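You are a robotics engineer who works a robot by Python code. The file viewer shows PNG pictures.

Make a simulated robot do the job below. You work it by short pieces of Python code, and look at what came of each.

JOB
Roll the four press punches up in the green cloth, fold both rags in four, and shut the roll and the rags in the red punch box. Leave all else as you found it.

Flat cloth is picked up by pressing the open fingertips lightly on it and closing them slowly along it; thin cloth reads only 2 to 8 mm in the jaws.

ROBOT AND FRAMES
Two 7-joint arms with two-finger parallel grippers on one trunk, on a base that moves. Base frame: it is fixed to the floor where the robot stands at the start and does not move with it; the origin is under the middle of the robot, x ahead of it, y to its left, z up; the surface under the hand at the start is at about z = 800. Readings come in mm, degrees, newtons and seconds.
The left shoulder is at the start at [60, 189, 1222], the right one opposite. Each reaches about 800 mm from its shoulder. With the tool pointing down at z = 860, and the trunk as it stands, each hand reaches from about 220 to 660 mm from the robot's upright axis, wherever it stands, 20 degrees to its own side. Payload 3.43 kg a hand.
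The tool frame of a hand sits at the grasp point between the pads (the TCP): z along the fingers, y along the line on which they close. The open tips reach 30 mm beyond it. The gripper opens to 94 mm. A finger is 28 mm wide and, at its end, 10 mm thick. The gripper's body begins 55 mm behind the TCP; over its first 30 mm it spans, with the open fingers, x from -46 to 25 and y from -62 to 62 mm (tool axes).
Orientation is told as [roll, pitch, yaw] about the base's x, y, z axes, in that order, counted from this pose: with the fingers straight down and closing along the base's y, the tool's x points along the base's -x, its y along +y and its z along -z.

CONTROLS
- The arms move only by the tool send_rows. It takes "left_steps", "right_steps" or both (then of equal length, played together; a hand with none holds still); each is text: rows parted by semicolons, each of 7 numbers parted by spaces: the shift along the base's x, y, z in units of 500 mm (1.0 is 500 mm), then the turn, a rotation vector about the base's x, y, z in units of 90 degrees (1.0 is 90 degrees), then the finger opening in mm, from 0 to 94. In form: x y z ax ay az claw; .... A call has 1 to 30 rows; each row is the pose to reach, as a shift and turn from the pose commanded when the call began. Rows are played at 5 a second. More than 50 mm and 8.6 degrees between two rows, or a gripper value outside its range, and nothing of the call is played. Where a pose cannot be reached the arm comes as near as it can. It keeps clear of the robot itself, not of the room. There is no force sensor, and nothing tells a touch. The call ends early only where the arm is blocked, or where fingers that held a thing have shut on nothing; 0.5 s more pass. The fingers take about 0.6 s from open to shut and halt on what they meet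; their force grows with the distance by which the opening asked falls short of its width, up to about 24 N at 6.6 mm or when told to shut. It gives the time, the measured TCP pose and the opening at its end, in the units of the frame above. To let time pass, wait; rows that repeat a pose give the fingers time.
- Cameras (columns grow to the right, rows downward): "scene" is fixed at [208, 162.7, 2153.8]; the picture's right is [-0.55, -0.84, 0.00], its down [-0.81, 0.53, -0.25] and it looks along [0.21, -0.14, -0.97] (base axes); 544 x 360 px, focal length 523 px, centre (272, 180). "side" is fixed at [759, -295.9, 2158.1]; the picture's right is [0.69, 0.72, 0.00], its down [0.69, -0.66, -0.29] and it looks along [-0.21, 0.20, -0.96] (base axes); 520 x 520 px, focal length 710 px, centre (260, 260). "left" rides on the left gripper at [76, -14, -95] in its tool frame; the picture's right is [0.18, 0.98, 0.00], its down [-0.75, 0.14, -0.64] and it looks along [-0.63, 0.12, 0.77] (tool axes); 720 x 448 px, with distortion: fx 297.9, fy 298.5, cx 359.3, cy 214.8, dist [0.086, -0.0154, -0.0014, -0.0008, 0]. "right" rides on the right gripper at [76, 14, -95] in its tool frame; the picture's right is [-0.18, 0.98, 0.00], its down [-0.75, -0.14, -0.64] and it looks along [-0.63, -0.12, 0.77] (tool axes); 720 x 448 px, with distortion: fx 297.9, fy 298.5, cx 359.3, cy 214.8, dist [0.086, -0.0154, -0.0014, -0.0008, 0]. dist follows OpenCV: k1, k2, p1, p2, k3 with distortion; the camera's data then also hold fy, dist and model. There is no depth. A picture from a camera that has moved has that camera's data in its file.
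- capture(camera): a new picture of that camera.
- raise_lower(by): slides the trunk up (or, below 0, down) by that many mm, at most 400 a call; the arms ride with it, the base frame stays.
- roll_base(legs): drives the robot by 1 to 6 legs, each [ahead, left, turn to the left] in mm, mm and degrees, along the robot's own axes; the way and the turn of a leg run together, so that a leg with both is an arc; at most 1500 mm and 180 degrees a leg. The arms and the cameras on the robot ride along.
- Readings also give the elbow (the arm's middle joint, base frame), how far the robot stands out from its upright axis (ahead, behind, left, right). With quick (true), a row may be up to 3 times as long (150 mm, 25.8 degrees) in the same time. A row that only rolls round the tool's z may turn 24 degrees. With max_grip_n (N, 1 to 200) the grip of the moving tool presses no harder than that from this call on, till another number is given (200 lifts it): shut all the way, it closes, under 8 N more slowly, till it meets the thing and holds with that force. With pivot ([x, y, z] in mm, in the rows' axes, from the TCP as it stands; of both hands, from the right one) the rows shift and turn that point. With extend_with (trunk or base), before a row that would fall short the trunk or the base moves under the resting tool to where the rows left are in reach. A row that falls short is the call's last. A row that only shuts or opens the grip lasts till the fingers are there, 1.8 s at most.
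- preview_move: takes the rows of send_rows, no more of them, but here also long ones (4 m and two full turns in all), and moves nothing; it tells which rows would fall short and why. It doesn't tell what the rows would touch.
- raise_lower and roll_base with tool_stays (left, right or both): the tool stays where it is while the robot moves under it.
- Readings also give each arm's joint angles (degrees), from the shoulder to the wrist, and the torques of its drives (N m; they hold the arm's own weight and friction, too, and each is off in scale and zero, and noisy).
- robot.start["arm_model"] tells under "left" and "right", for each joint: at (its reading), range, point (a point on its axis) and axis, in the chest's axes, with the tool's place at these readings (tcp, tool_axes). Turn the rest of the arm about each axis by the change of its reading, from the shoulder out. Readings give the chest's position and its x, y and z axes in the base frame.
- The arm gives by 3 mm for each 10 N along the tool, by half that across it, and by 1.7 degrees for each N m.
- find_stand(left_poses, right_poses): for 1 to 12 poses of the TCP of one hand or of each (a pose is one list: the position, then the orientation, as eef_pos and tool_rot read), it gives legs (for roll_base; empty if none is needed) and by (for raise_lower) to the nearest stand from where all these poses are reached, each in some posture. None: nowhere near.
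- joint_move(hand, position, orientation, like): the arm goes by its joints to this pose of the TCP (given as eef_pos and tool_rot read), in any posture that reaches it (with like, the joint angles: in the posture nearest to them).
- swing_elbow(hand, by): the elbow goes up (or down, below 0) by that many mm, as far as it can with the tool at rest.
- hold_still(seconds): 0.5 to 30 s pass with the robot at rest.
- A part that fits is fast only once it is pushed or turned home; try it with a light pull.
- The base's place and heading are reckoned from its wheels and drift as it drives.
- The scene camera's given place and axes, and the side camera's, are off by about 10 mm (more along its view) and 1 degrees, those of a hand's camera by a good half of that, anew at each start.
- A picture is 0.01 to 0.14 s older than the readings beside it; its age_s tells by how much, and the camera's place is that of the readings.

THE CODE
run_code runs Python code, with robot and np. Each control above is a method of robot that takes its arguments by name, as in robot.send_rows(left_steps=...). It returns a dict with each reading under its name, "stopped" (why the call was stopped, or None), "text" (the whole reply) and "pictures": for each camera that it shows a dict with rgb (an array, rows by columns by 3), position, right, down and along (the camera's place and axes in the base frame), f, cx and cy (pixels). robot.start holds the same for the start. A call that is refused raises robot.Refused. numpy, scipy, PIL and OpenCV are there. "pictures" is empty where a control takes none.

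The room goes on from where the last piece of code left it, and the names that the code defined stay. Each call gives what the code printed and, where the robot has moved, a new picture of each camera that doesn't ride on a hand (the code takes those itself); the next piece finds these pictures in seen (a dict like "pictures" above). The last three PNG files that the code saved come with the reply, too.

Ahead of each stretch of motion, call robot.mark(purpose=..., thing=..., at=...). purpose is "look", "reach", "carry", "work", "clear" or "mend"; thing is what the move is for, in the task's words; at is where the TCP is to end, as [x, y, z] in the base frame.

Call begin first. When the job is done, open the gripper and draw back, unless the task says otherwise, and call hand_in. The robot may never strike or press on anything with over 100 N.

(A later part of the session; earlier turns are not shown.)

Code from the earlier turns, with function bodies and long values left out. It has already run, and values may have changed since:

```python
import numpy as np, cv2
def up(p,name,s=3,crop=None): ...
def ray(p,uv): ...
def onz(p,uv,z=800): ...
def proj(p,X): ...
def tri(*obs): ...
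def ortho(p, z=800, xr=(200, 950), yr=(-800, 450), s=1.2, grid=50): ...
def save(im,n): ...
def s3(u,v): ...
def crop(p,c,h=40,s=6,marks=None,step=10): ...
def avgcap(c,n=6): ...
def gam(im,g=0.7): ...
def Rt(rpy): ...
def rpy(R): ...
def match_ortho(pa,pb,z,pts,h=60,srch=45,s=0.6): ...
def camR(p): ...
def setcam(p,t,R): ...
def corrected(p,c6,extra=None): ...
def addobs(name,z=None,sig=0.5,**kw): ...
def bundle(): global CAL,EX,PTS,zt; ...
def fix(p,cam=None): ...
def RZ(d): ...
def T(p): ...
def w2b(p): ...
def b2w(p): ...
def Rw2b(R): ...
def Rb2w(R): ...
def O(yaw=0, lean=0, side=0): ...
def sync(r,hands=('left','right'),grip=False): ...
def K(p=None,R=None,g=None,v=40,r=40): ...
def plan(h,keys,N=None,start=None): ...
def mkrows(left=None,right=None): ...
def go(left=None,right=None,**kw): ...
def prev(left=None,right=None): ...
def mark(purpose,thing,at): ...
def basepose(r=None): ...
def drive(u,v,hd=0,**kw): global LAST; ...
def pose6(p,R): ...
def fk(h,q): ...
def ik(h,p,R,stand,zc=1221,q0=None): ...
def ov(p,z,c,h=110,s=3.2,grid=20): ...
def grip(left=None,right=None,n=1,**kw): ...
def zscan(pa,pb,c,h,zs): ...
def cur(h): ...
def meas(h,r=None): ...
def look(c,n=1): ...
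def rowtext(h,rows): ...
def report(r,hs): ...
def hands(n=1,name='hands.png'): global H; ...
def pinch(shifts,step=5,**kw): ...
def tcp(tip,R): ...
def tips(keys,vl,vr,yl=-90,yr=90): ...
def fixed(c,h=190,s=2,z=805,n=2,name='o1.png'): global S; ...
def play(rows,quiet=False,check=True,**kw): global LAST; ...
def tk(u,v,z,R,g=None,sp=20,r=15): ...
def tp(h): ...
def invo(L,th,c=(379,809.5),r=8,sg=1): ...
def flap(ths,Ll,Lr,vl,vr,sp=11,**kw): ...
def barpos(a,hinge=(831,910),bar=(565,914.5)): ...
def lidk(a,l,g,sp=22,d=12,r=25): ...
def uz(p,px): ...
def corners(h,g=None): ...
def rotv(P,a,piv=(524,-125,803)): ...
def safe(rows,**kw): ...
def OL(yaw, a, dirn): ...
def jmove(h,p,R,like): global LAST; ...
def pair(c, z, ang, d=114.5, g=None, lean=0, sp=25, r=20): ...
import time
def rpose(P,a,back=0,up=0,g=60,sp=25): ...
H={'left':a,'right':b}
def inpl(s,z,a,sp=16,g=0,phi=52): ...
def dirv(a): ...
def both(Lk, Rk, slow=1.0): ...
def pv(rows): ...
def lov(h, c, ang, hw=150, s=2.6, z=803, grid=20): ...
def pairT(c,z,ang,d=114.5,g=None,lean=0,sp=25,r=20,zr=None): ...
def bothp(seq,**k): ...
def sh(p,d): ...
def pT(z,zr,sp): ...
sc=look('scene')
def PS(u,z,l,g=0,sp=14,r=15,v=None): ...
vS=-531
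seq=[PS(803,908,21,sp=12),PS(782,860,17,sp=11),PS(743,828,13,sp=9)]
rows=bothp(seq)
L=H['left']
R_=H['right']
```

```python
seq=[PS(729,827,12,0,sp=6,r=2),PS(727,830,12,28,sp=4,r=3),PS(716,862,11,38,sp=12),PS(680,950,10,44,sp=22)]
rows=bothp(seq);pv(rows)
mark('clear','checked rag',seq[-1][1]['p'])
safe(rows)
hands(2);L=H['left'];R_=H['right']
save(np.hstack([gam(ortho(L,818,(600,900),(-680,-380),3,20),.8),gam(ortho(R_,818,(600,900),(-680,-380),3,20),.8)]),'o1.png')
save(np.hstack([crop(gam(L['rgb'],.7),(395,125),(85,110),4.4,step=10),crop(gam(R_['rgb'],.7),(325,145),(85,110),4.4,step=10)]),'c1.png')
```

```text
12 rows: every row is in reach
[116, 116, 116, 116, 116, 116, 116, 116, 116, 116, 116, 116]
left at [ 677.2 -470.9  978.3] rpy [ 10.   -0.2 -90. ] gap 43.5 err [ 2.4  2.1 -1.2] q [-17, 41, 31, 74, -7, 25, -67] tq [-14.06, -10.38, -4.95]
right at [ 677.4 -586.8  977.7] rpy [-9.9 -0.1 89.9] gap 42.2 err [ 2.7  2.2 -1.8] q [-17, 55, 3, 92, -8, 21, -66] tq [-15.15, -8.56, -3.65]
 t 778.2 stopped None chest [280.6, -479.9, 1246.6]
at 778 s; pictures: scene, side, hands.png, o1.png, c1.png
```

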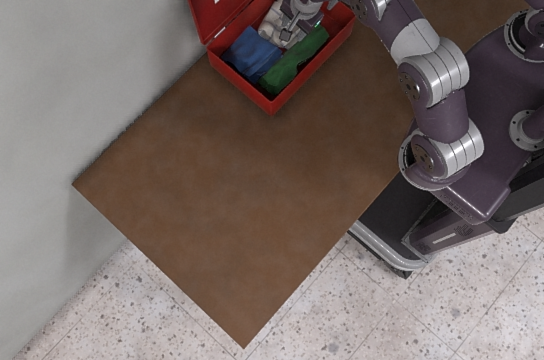

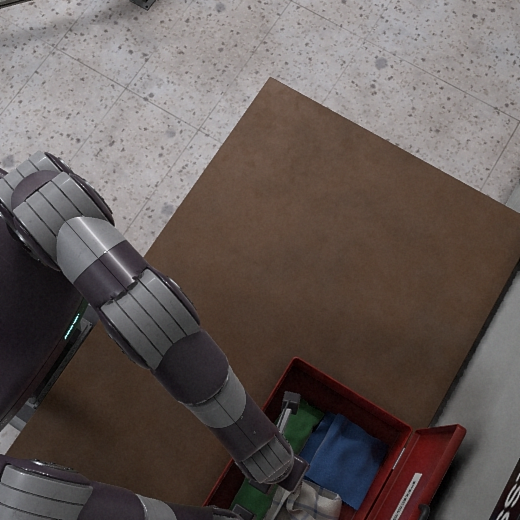

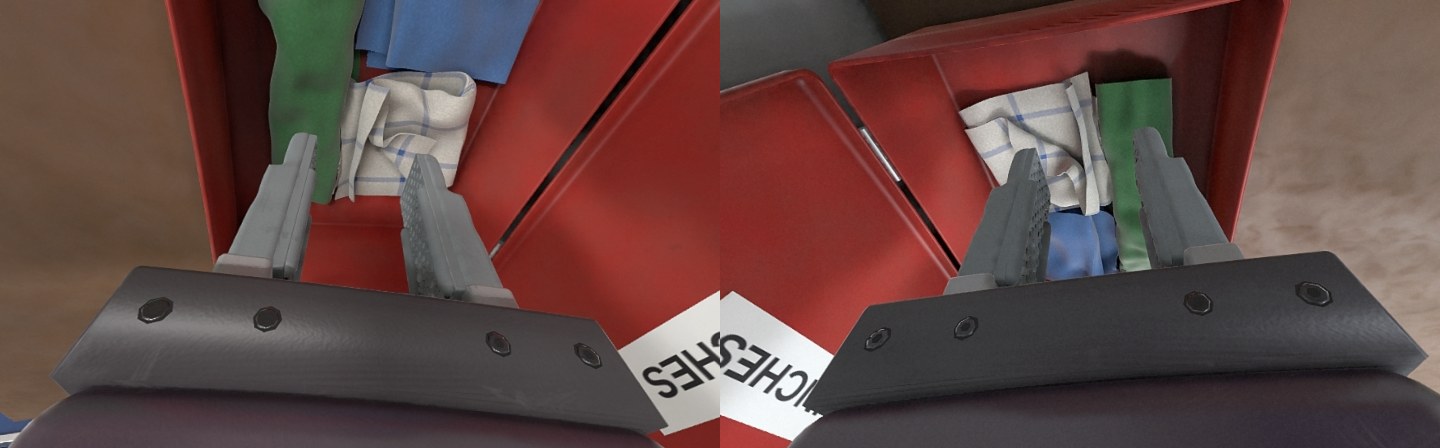

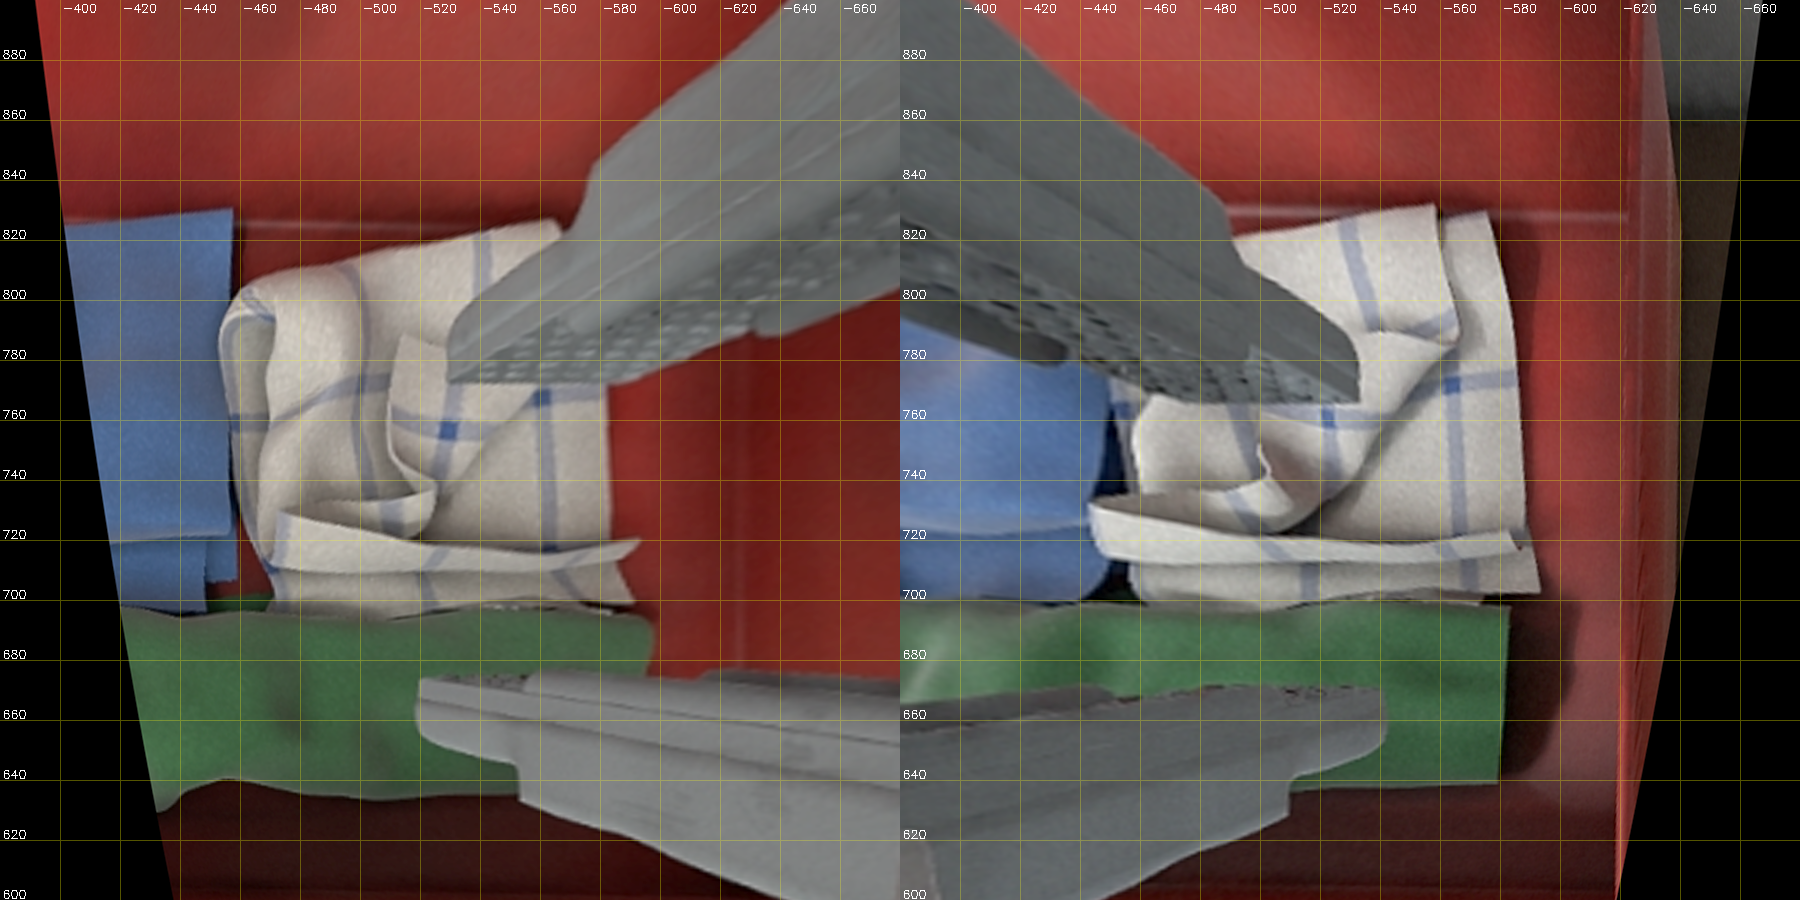

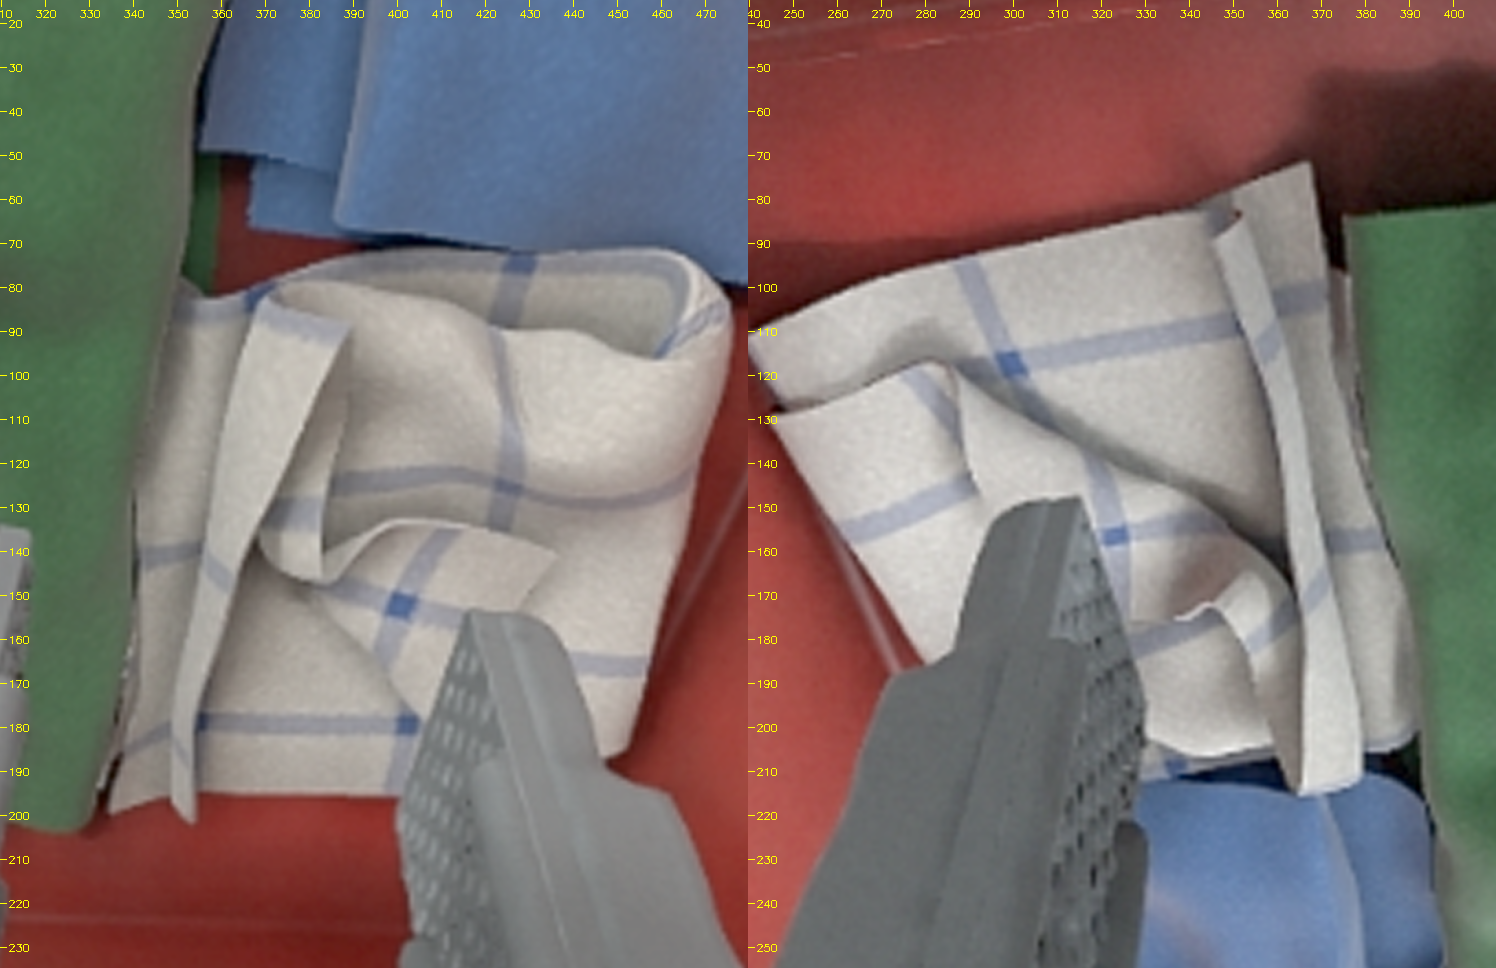

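```python
hands(4);L=H['left'];R_=H['right'];sd=look('side',3);sc=look('scene',3)
for n,a,b in [('cross flap',(400.5,153),(323,157)),('apex',(403,133),(344,172)),('kink',(383,146),(354,165)),('spine tip',(390,88),(364,215)),('spine base',(370,82),(378,212)),('L3 corner',(354,202),(345,90)),('L3 cross',(402,179),(299,117)),('L2 corner',(334,200),(367,72)),('L4 cross',(425,125),(337,209)),('far',(452,186),(246,128))]:
    X,e_=tri((L,a),(R_,b));print(n,X.round(1),e_)
for z in (825,835,845): print(z,'tip',onz(L,(436,142),z).round(),'fold',onz(R_,(287,118),z).round())
save(np.hstack([crop(gam(L['rgb'],.8),(400,140),(75,75),6,step=10),crop(gam(R_['rgb'],.8),(315,145),(80,75),6,step=10)]),'c1.png')
save(np.hstack([crop(gam(sd['rgb'],.6),(315,490),(45,35),9,step=10),crop(gam(sc['rgb'],.6),(285,25),(35,26),12,step=10)[:630]  if False else cv2.resize(crop(gam(sc['rgb'],.6),(285,25),(35,26),12,step=10),(848,630))]),'c2.png')
```

```text
cross flap [ 755.5 -526.4  825.5] [1.9, 1.9]
apex [ 745.4 -505.8  825. ] [4.4, 4.4]
kink [ 729.7 -517.2  831. ] [2.7, 2.7]
spine tip [ 723.6 -464.7  842.4] [1.4, 1.4]
spine base [ 709.2 -464.   837.5] [1.7, 1.7]
L3 corner [ 719.2 -585.4  828.7] [1.3, 1.3]
L3 cross [ 771.3 -563.2  814.4] [2.1, 2.1]
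L2 corner [ 700.9 -592.8  817.5] [1.9, 1.9]
L4 cross [ 749.7 -483.5  855.6] [3.0, 3.0]
far [ 824.4 -561.8  823.9] [0.6, 0.6]
825 tip [ 785. -512.  825.] fold [ 780. -567.  825.]
835 tip [ 779. -507.  835.] fold [ 775. -571.  835.]
845 tip [ 774. -502.  845.] fold [ 770. -575.  845.]
at 778 s; pictures: hands.png, c1.png, c2.png
```

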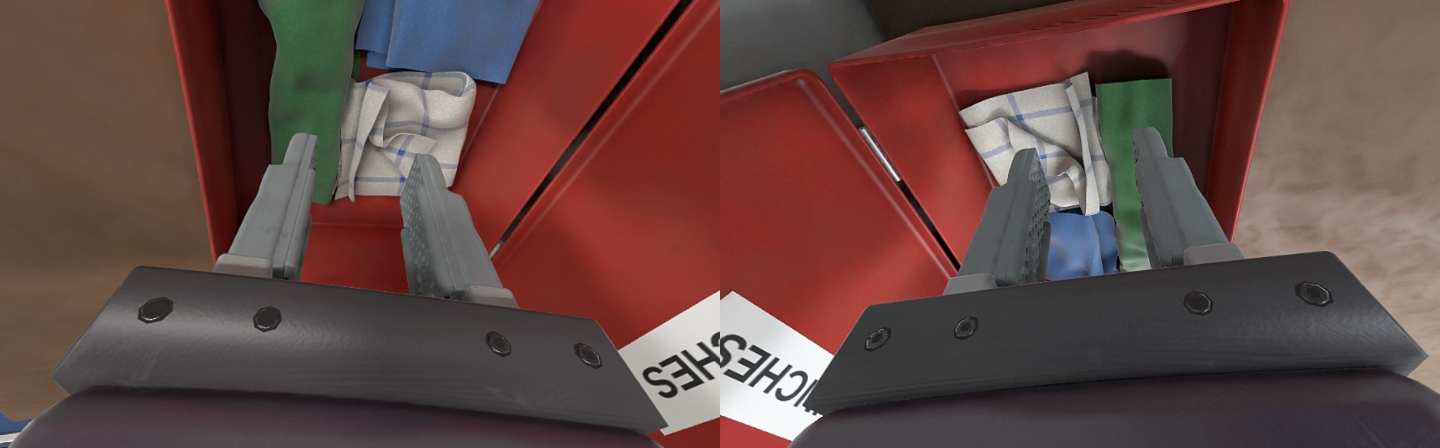

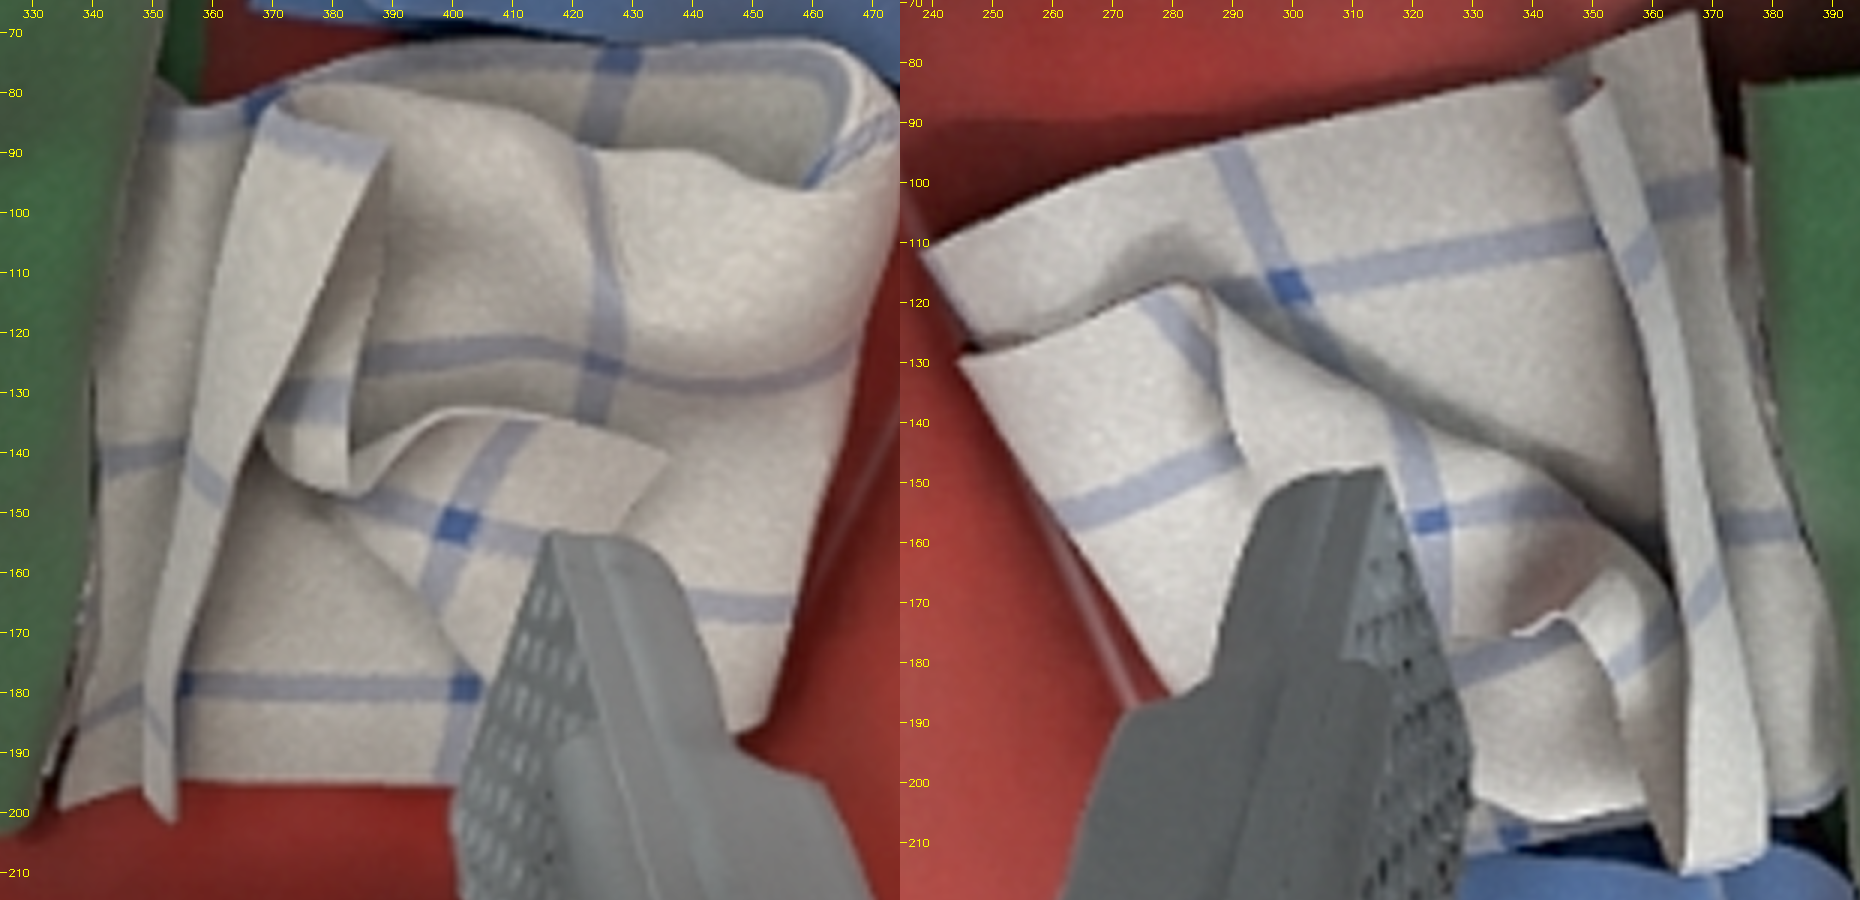

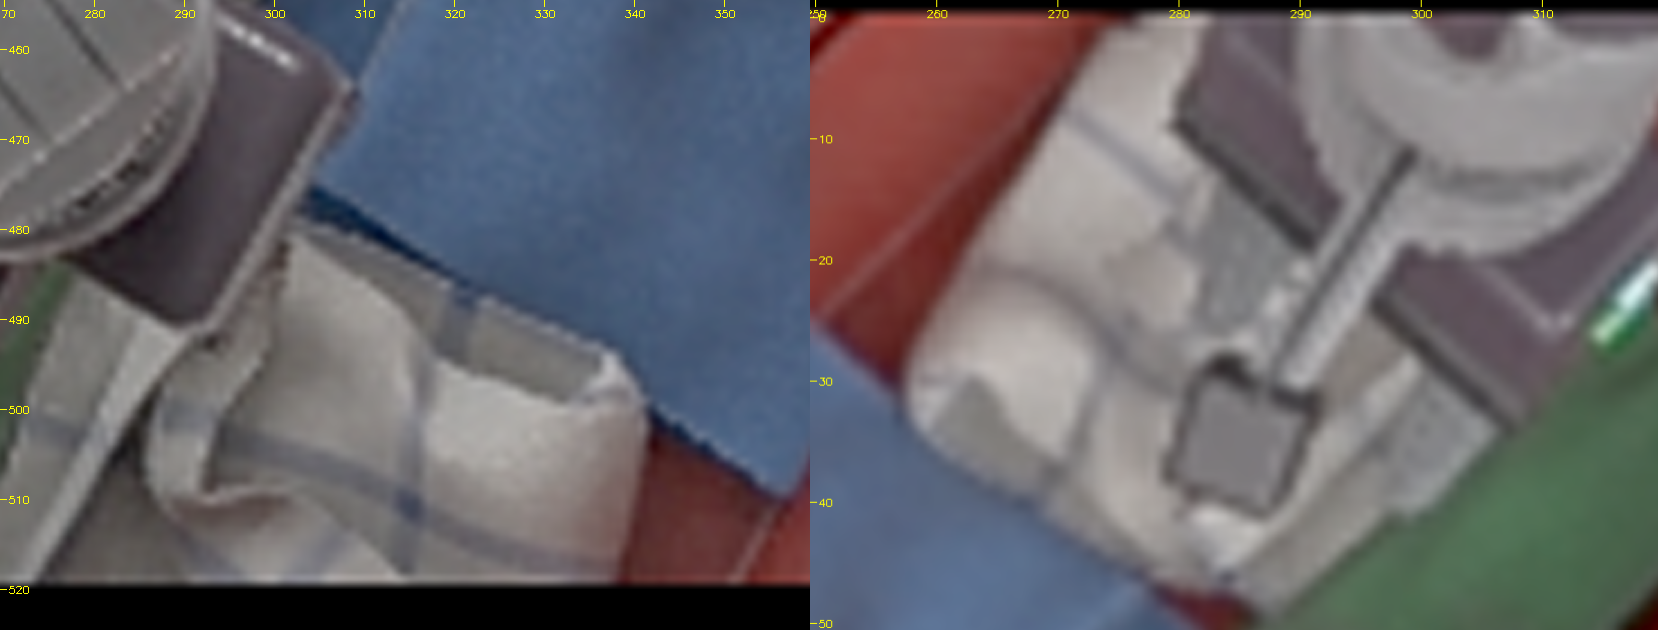

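```python
H0=dict(H)
Rf=OL(-82,16,4)
Lk=[tk(735,-500,905,OL(-86,14,2),36,20,15),tk(768,-525,856,Rf,34,12,10)]
Rk=[tk(655,-650,970,O(90,10),30,25,15),tk(630,-700,985,O(90,10),20,25,15)]
rows=both(Lk,Rk);pv(rows)
pv(both(Lk+[tk(772,-525,817,Rf,34),tk(745,-545,860,OL(-50,14,0),0),tk(712,-578,835,OL(-25,12,0),0)],Rk+[Rk[-1]]*3))
mark('mend','checked rag',Lk[-1]['p'])
safe(rows)
hands(3);L=H['left'];R_=H['right']
save(np.hstack([crop(gam(L['rgb'],.8),(375,140),(125,110),4,step=10),crop(gam(R_['rgb'],.8),(275,170),(90,110),4,step=10)]),'c1.png')
```

```text
11 rows: every row is in reach
[121, 134, 150, 169, 186, 199, 211, 224, 237, 251, 258]
20 rows: every row is in reach
[121, 135, 152, 172, 189, 202, 215, 229, 242, 254, 268, 274, 266, 255, 243, 233, 224, 218, 212, 210]
left at [ 762.8 -523.8  883. ] rpy [ 15.7  -1.  -82.3] gap 34.6 err [ 3.   1.8 -1.8] q [-20, 75, 18, 42, -13, 31, -52] tq [-17.7, -10.66, -5.08]
right at [ 627.3 -697.1 1013.2] rpy [-10.   0.  90.] gap 19.5 err [ 2.5  2.9 -1.3] q [-3, 41, 7, 109, -2, 13, -85] tq [-12.95, -7.46, -2.83]
 t 781.9 stopped None chest [280.8, -480.4, 1246.5]
at 782 s; pictures: scene, side, hands.png, c1.png
```

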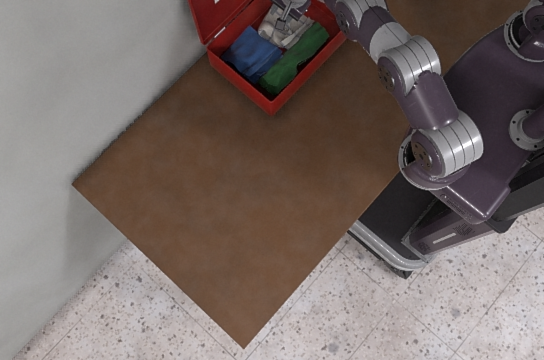

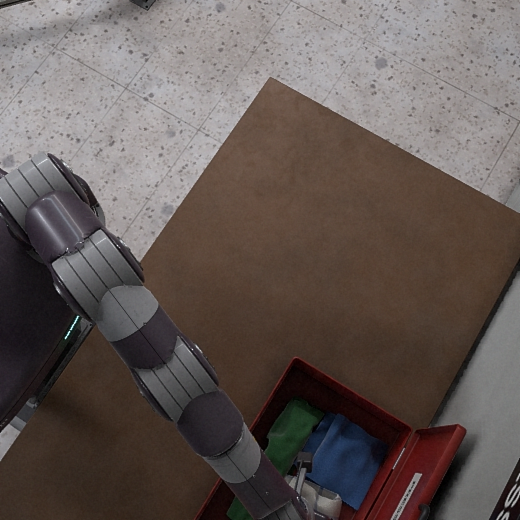

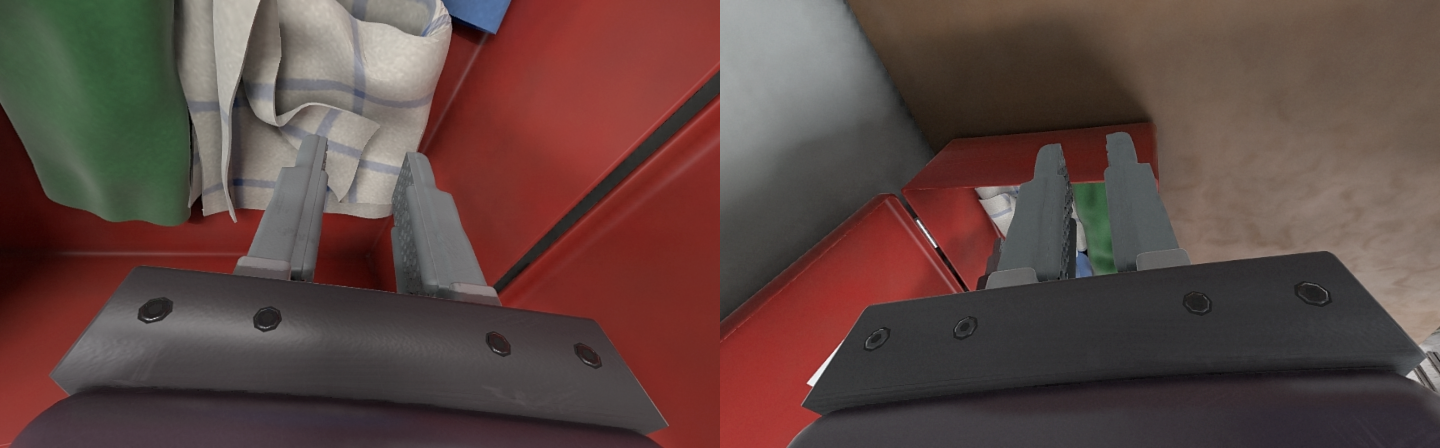

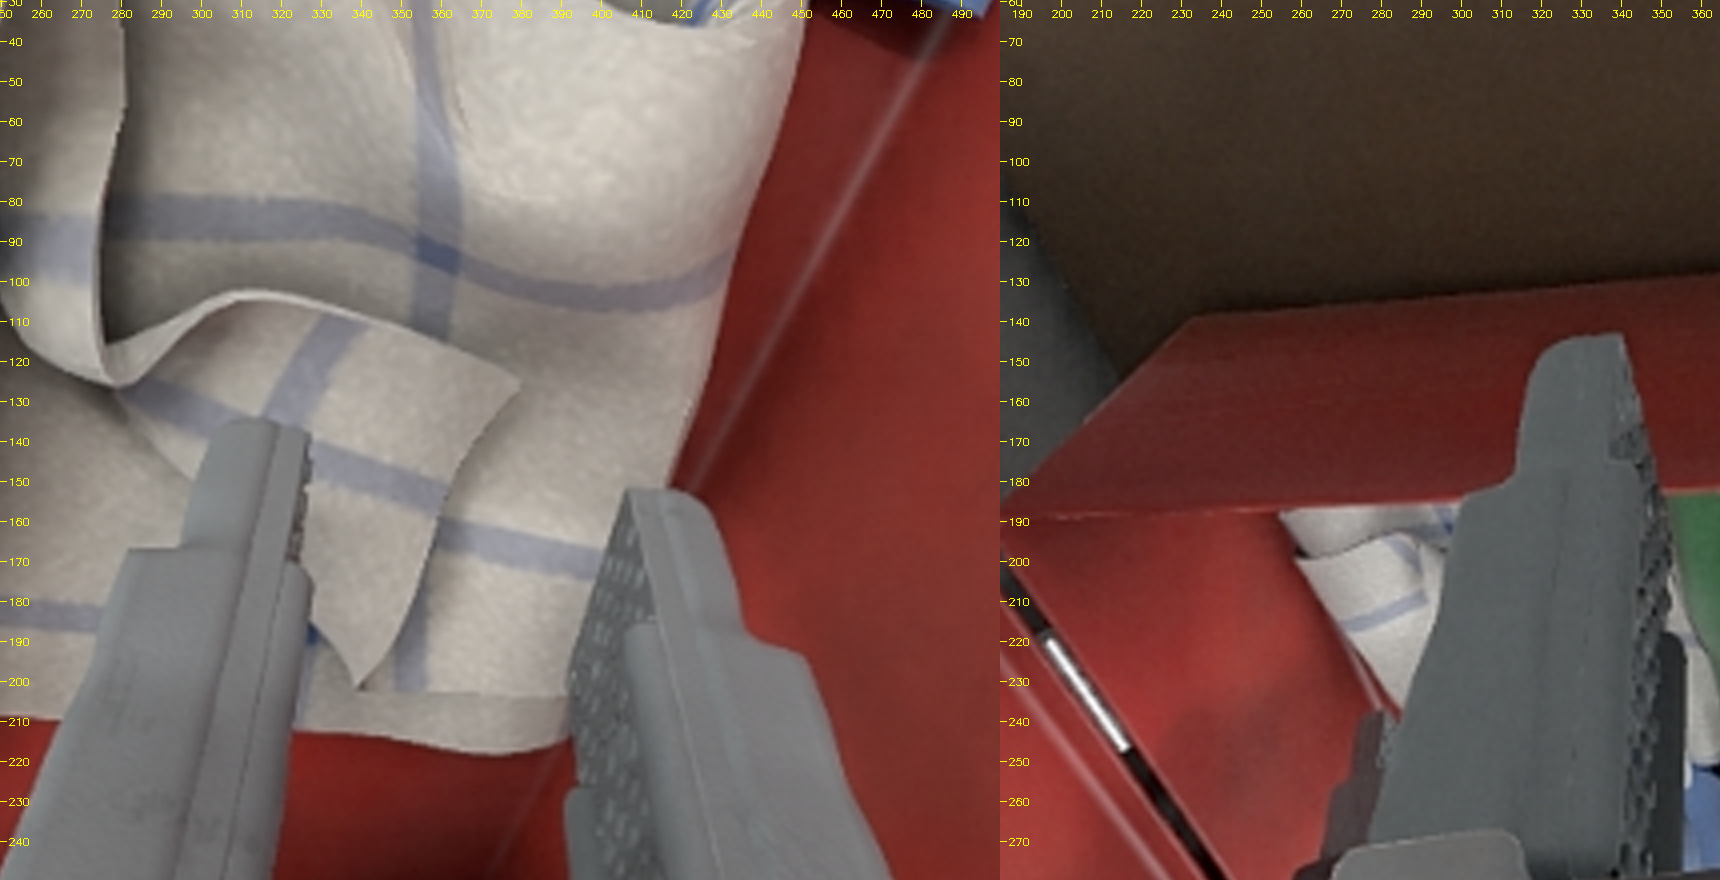

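```python
L0=H0['left'];R0_=H0['right']
for n,obs in [('tip',[(L,(380,126)),(L0,(436,142))]),('L4 cross',[(L,(359,94)),(L0,(425,125.3))]),('end hem stripe',[(L,(336,109)),(L0,(411,133.5))]),('kink',[(L,(278,126)),(L0,(383,147))]),('kink',[(L,(278,126)),(R0_,(354,165))]),
 ('body stripe at flap edge',[(L,(360,163)),(R0_,(291,143))]),('fold end',[(L,(340,202)),(R0_,(287,119))]),('body cross stripe at hem',[(L,(353,202)),(R0_,(277,118))]),('L3corner',[(L,(235,222)),(L0,(354,202)),(R0_,(345,89))]),('L2 corner',[(L,(204,216)),(L0,(334,200)),(R0_,(367,72))])]:
    X,e_=tri(*obs);print(n,X.round(1),e_)
print(meas('left')+30*cur('left')[1][:,2])
save(gam(ortho(L,824,(690,850),(-610,-450),5,10),.9),'o1.png')
```

```text
tip [ 784.6 -510.8  826.9] [0.7, 0.7]
L4 cross [ 771.7 -499.8  818.8] [0.1, 0.1]
end hem stripe [ 765.5 -513.8  808.2] [0.0, 0.0]
kink [ 734.  -520.3  827.6] [0.0, 0.0]
kink [ 730.3 -517.8  830.8] [3.3, 3.3]
body stripe at flap edge [ 787.8 -539.9  817.5] [1.4, 1.4]
fold end [ 780.1 -566.2  824.2] [0.7, 0.7]
body cross stripe at hem [ 790.3 -567.2  821.8] [1.0, 1.0]
L3corner [ 719.3 -585.7  827.4] [0.7, 1.1, 1.4]
L2 corner [ 701.5 -592.7  816.2] [1.1, 2.4, 1.6]
[ 771.  -523.2  854.2]
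at 782 s; pictures: o1.png
```

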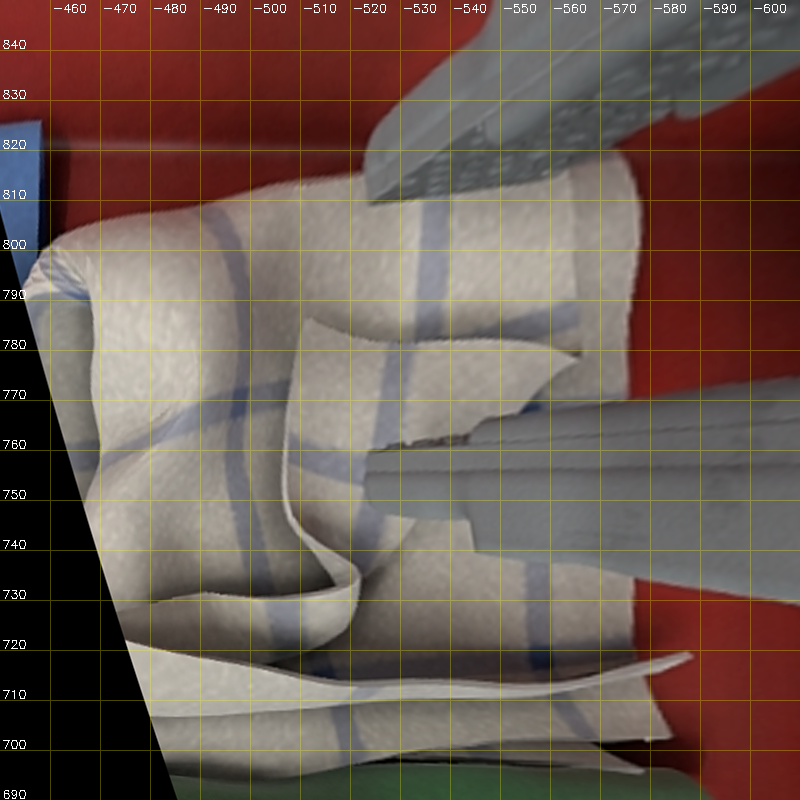

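```python
Rf=OL(-86,16,2)
Lk=[tk(770,-526,830,Rf,34,9,3),tk(770,-526,818.3,Rf,34,4,3)]
mark('mend','checked rag',Lk[-1]['p'])
safe(mkrows(Lk))
L=look('left',3);H['left']=L
save(crop(gam(L['rgb'],.9),(375,150),(125,100),5,step=10),'c1.png')
```

```text
left at [ 765.1 -524.7  847. ] rpy [ 15.7  -0.5 -86. ] gap 34.6 err [ 3.4  1.6 -0.1] q [-20, 84, 14, 36, -11, 32, -57] tq [-16.19, -9.29, -4.7]
 t 783.5 stopped None chest [280.3, -480.4, 1246.6]
at 784 s; pictures: scene, side, c1.png
```

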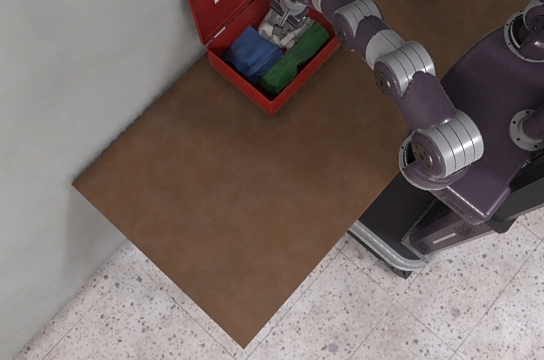

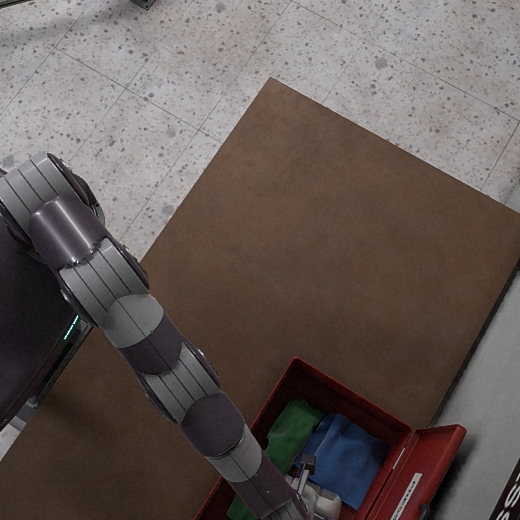

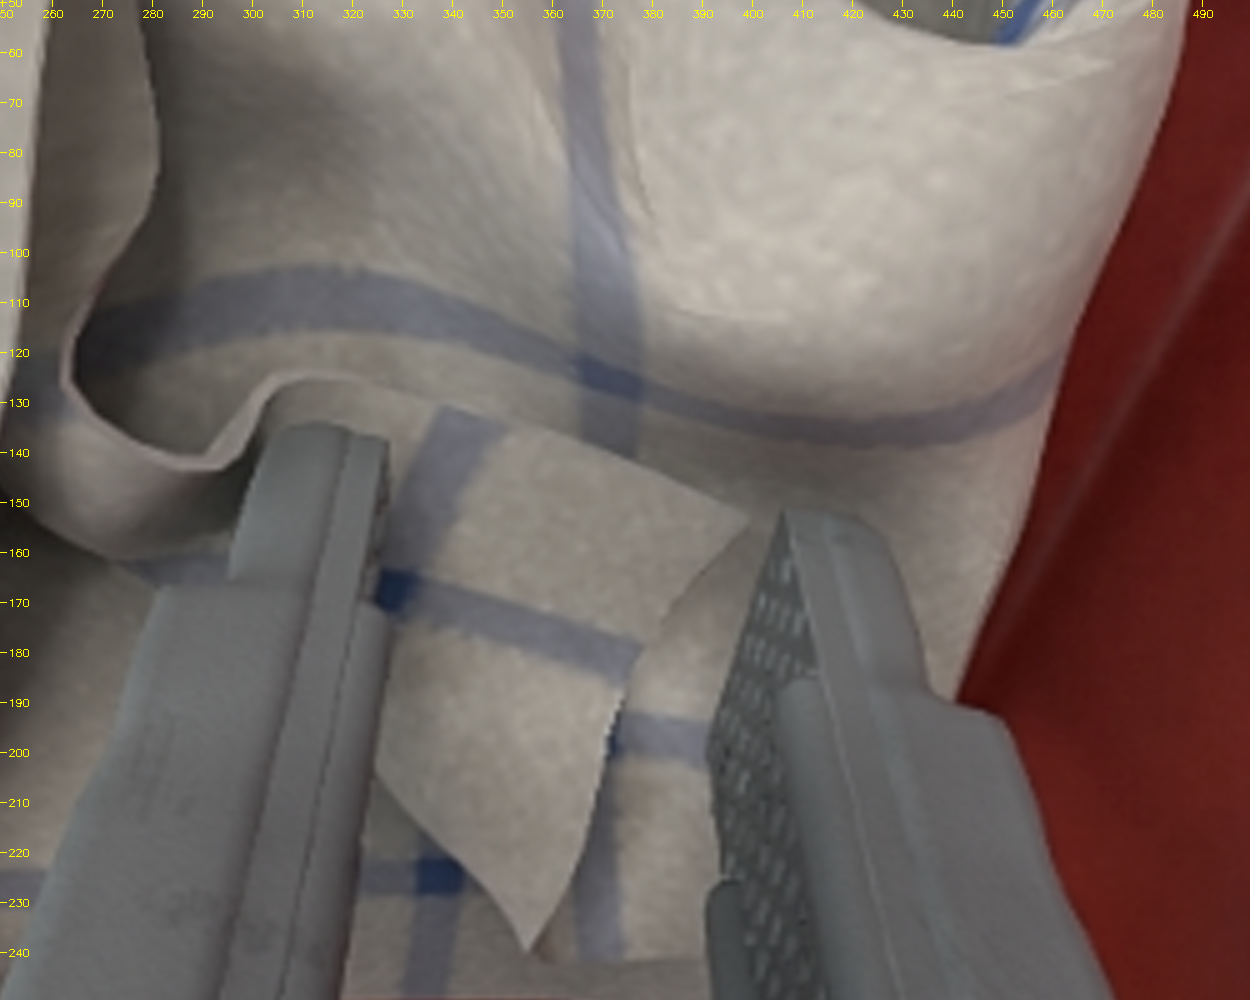

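```python
p,R,g=cur('left');ydir=lambda R: R[:,1]*np.sign(R[0,1])
Pin=tp('left')-17*ydir(R);print(Pin,ydir(R))
rows=[]
for g,l,dz in [(34,13,.2),(34,11,.4),(30,11,.5),(26,12,.6),(22,13.5,.6),(18,15,.6),(14,16,.6),(10,16,.6),(6,16,.6),(2,16,.8),(0,16,1),(0,16,1)]:
    R=OL(-86,l,2);rows.append((tcp(Pin+max(g,2.5)/2*ydir(R)+[0,0,dz],R),R,g))
pv({'left':rows})
mark('mend','checked rag',rows[-1][0])
safe({'left':rows})
L=look('left',3);H['left']=L
save(crop(gam(L['rgb'],.9),(375,150),(125,100),5,step=10),'c1.png')
```

```text
[ 753.7 -527.2  813.6] [1.  0.1 0.3]
12 rows: every row is in reach
left at [ 749.3 -525.6  842.5] rpy [ 16.   -0.6 -86.2] gap 0.0 err [ 2.7  1.8 -1.3] q [-21, 80, 19, 40, -14, 27, -54] tq [-16.39, -9.39, -4.73]
 t 786.4 stopped None chest [280.6, -480.5, 1246.5]
at 786 s; pictures: scene, side, c1.png
```

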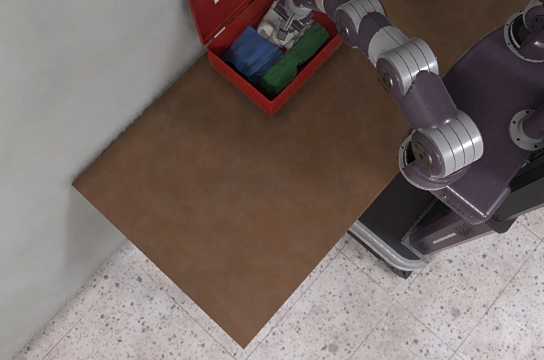

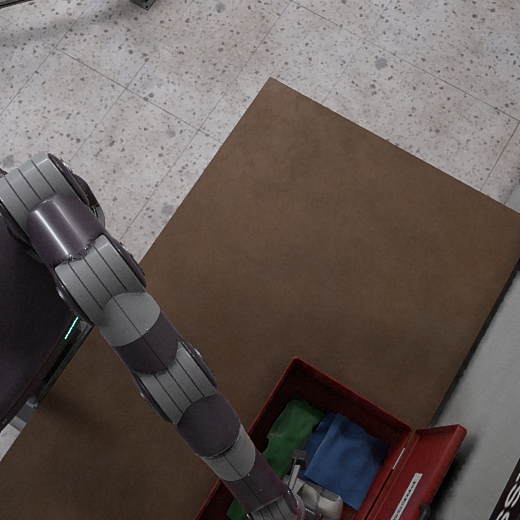

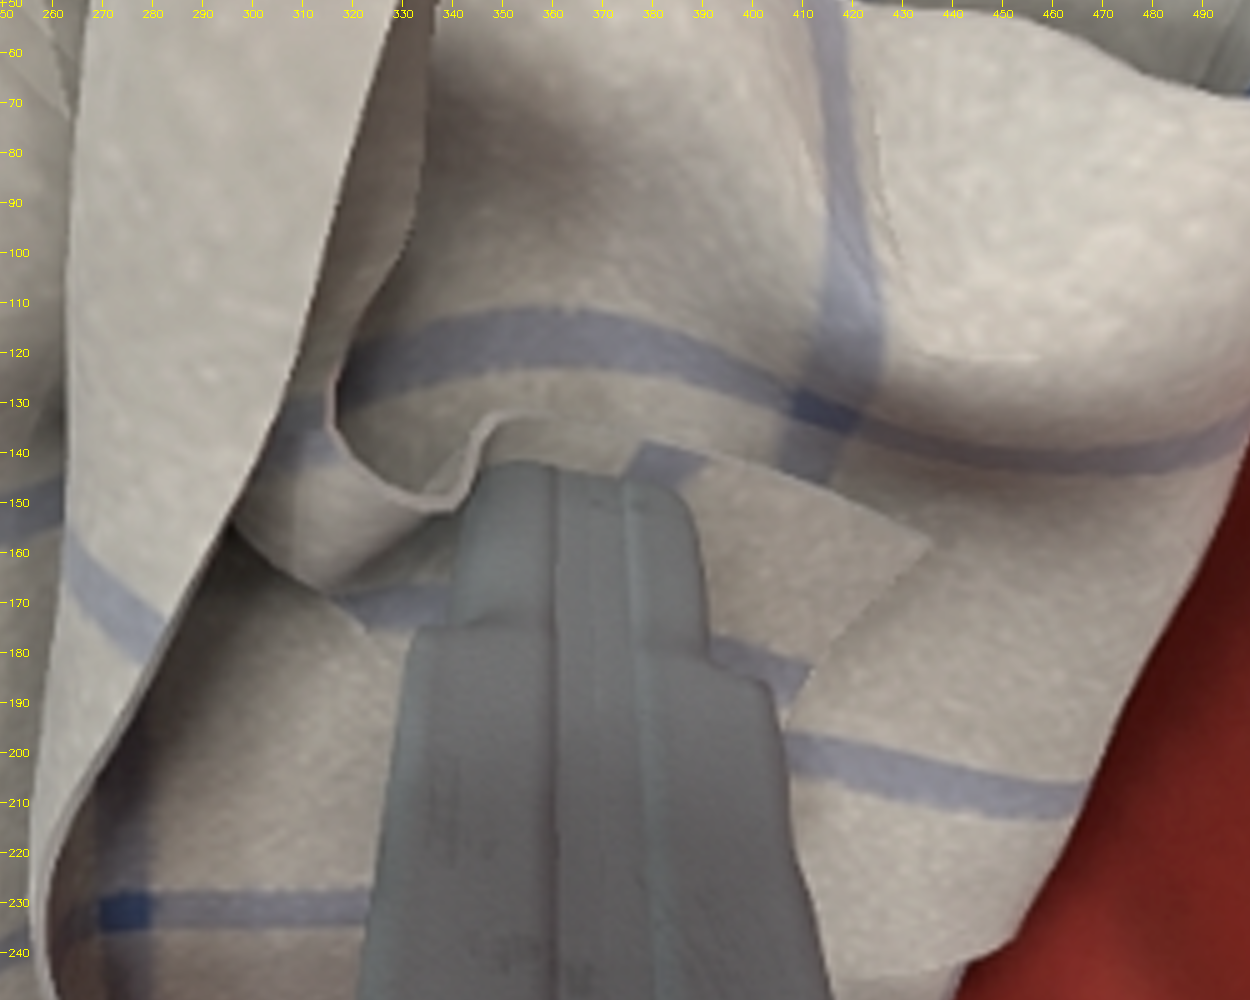

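```python
def onv(p,uv,v):
    o,d=ray(p,uv);return (o+d*(v-o[1])/d[1]).round(1)
print(L['position'])
for v in (-509,-511,-513): print('tip',onv(L,(436,158),v))
for v in (-499,-500,-501): print('cross',onv(L,(414,132),v))
print('finger corner',onv(L,(368,144),-511),tp('left'))
print(proj(L,np.array([meas('left')+cur('left')[1]@np.array([x,0,30]) for x in (14,-14)])))
```

```text
[ 705.5 -452.   925.3]
tip [ 786.7 -509.   822.8]
tip [ 789.6 -511.   819.2]
tip [ 792.4 -513.   815.6]
cross [ 772.  -499.   820.8]
cross [ 773.4 -500.   818.5]
cross [ 774.8 -501.   816.3]
finger corner [ 757.3 -511.   812. ] [ 754.9 -527.1  815. ]
[[367.5 146.3]
 [356.5 196.1]]
at 786 s; pictures: none, as the robot has not moved
```

```python
ERR=np.array([3,1.8,-1.7])
Rs=OL(-20,12,-20);ys=Rs[:,1]*np.sign(Rs[1,1])
def padk(u,v,z,g,sp=8,r=5,R=None):
    R=Rs if R is None else R;y=R[:,1]*np.sign(R[1,1])
    return tk(*(np.array([u,v,z])-ERR-g/2*y),R,g,sp,r)
Lk=[tk(754,-528,848,OL(-80,15,0),6,12,10),padk(771,-501,856,90,14,8),padk(772,-501,830,90,8,3),padk(772,-501,815.5,90,4,3)]
sw=[padk(757,-537,816,55),padk(741,-558,819,35),padk(728,-570,828,28)]
pv(mkrows(Lk+sw))
mark('mend','checked rag',Lk[-1]['p'])
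safe(mkrows(Lk))
L=look('left',3);H['left']=L
save(crop(gam(L['rgb'],.9),(365,140),(190,110),4,step=10),'c1.png')
```

```text
25 rows: every row is in reach
left at [ 751.4 -541.2  845.3] rpy [ -0.3 -11.8 -20.1] gap 89.6 err [ 3.7  1.8 -1.2] q [-20, 84, 14, 35, 0, 35, 0] tq [-18.12, -10.45, -5.35]
 t 790.4 stopped None chest [280.8, -480.4, 1246.5]
at 790 s; pictures: scene, side, c1.png
```

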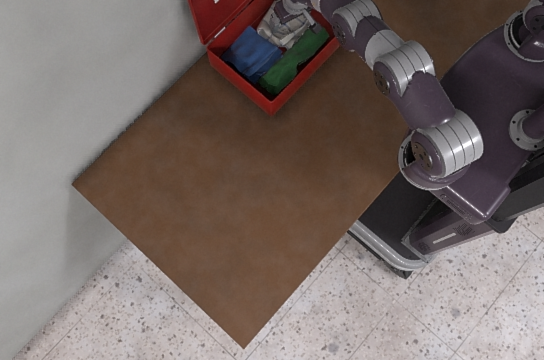

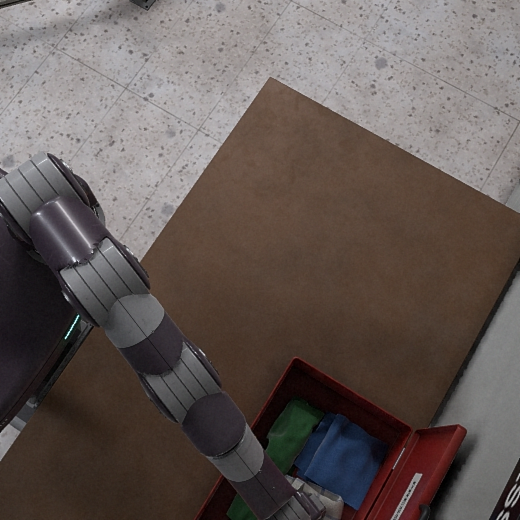

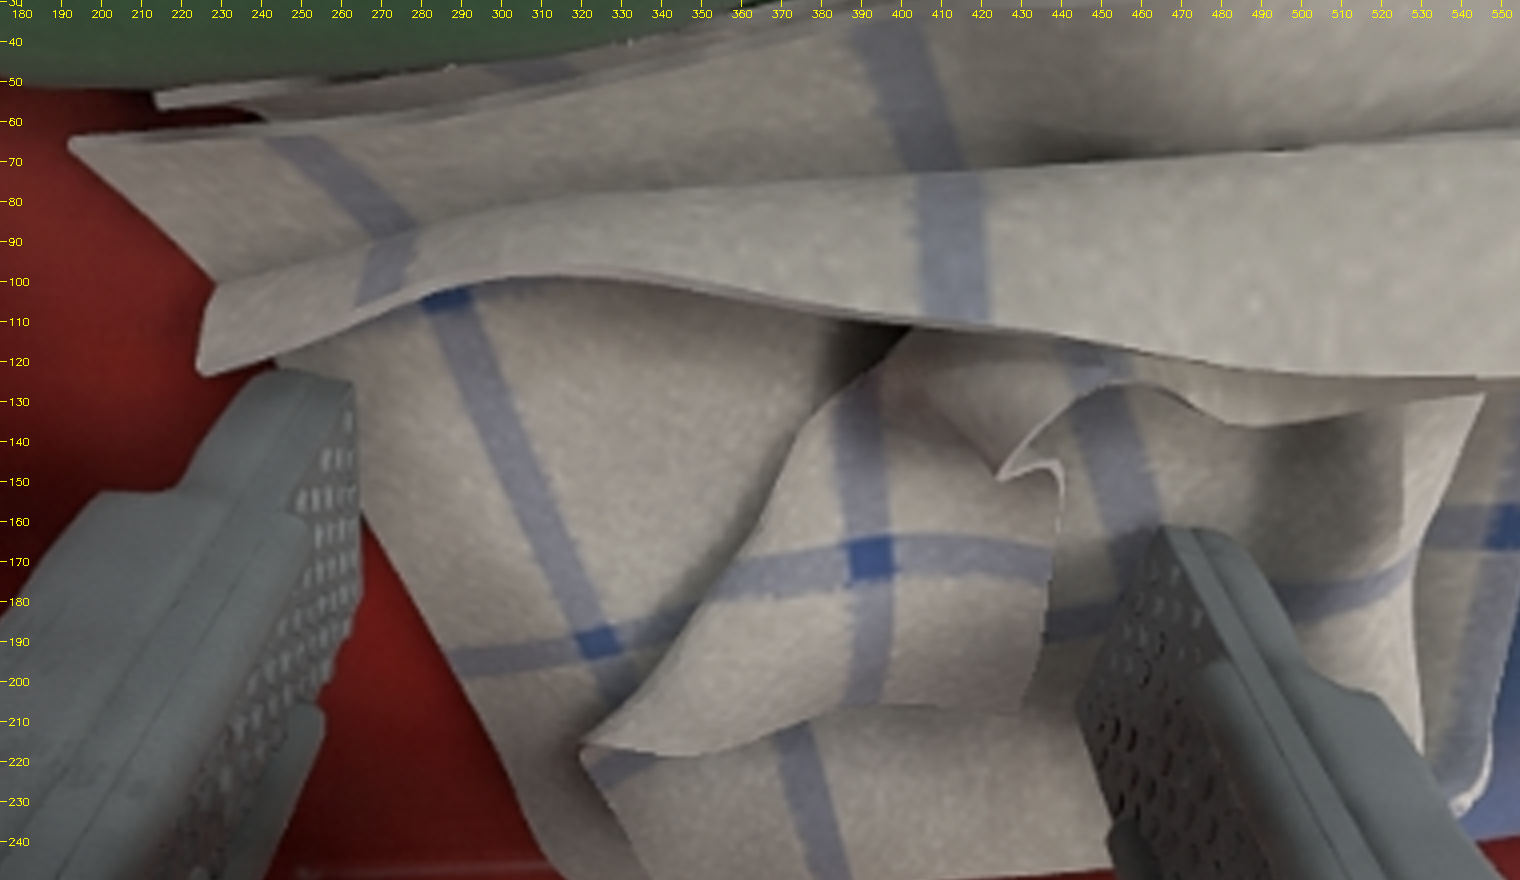

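```python
Lk=[padk(768,-512,815,78,4,3),padk(760,-531,815.5,58,5,3)]
mark('mend','checked rag',Lk[-1]['p'])
safe(mkrows(Lk))
L=look('left',2);H['left']=L
save(crop(gam(L['rgb'],.9),(365,140),(190,110),4,step=10),'c1.png')
```

```text
left at [ 744.1 -556.6  845.1] rpy [ -0.1 -12.1 -20.1] gap 57.6 err [ 2.9  1.3 -1.4] q [-22, 84, 15, 35, -1, 34, 2] tq [-17.12, -10.55, -5.63]
 t 791.9 stopped None chest [280.7, -480.5, 1246.5]
at 792 s; pictures: scene, side, c1.png
```

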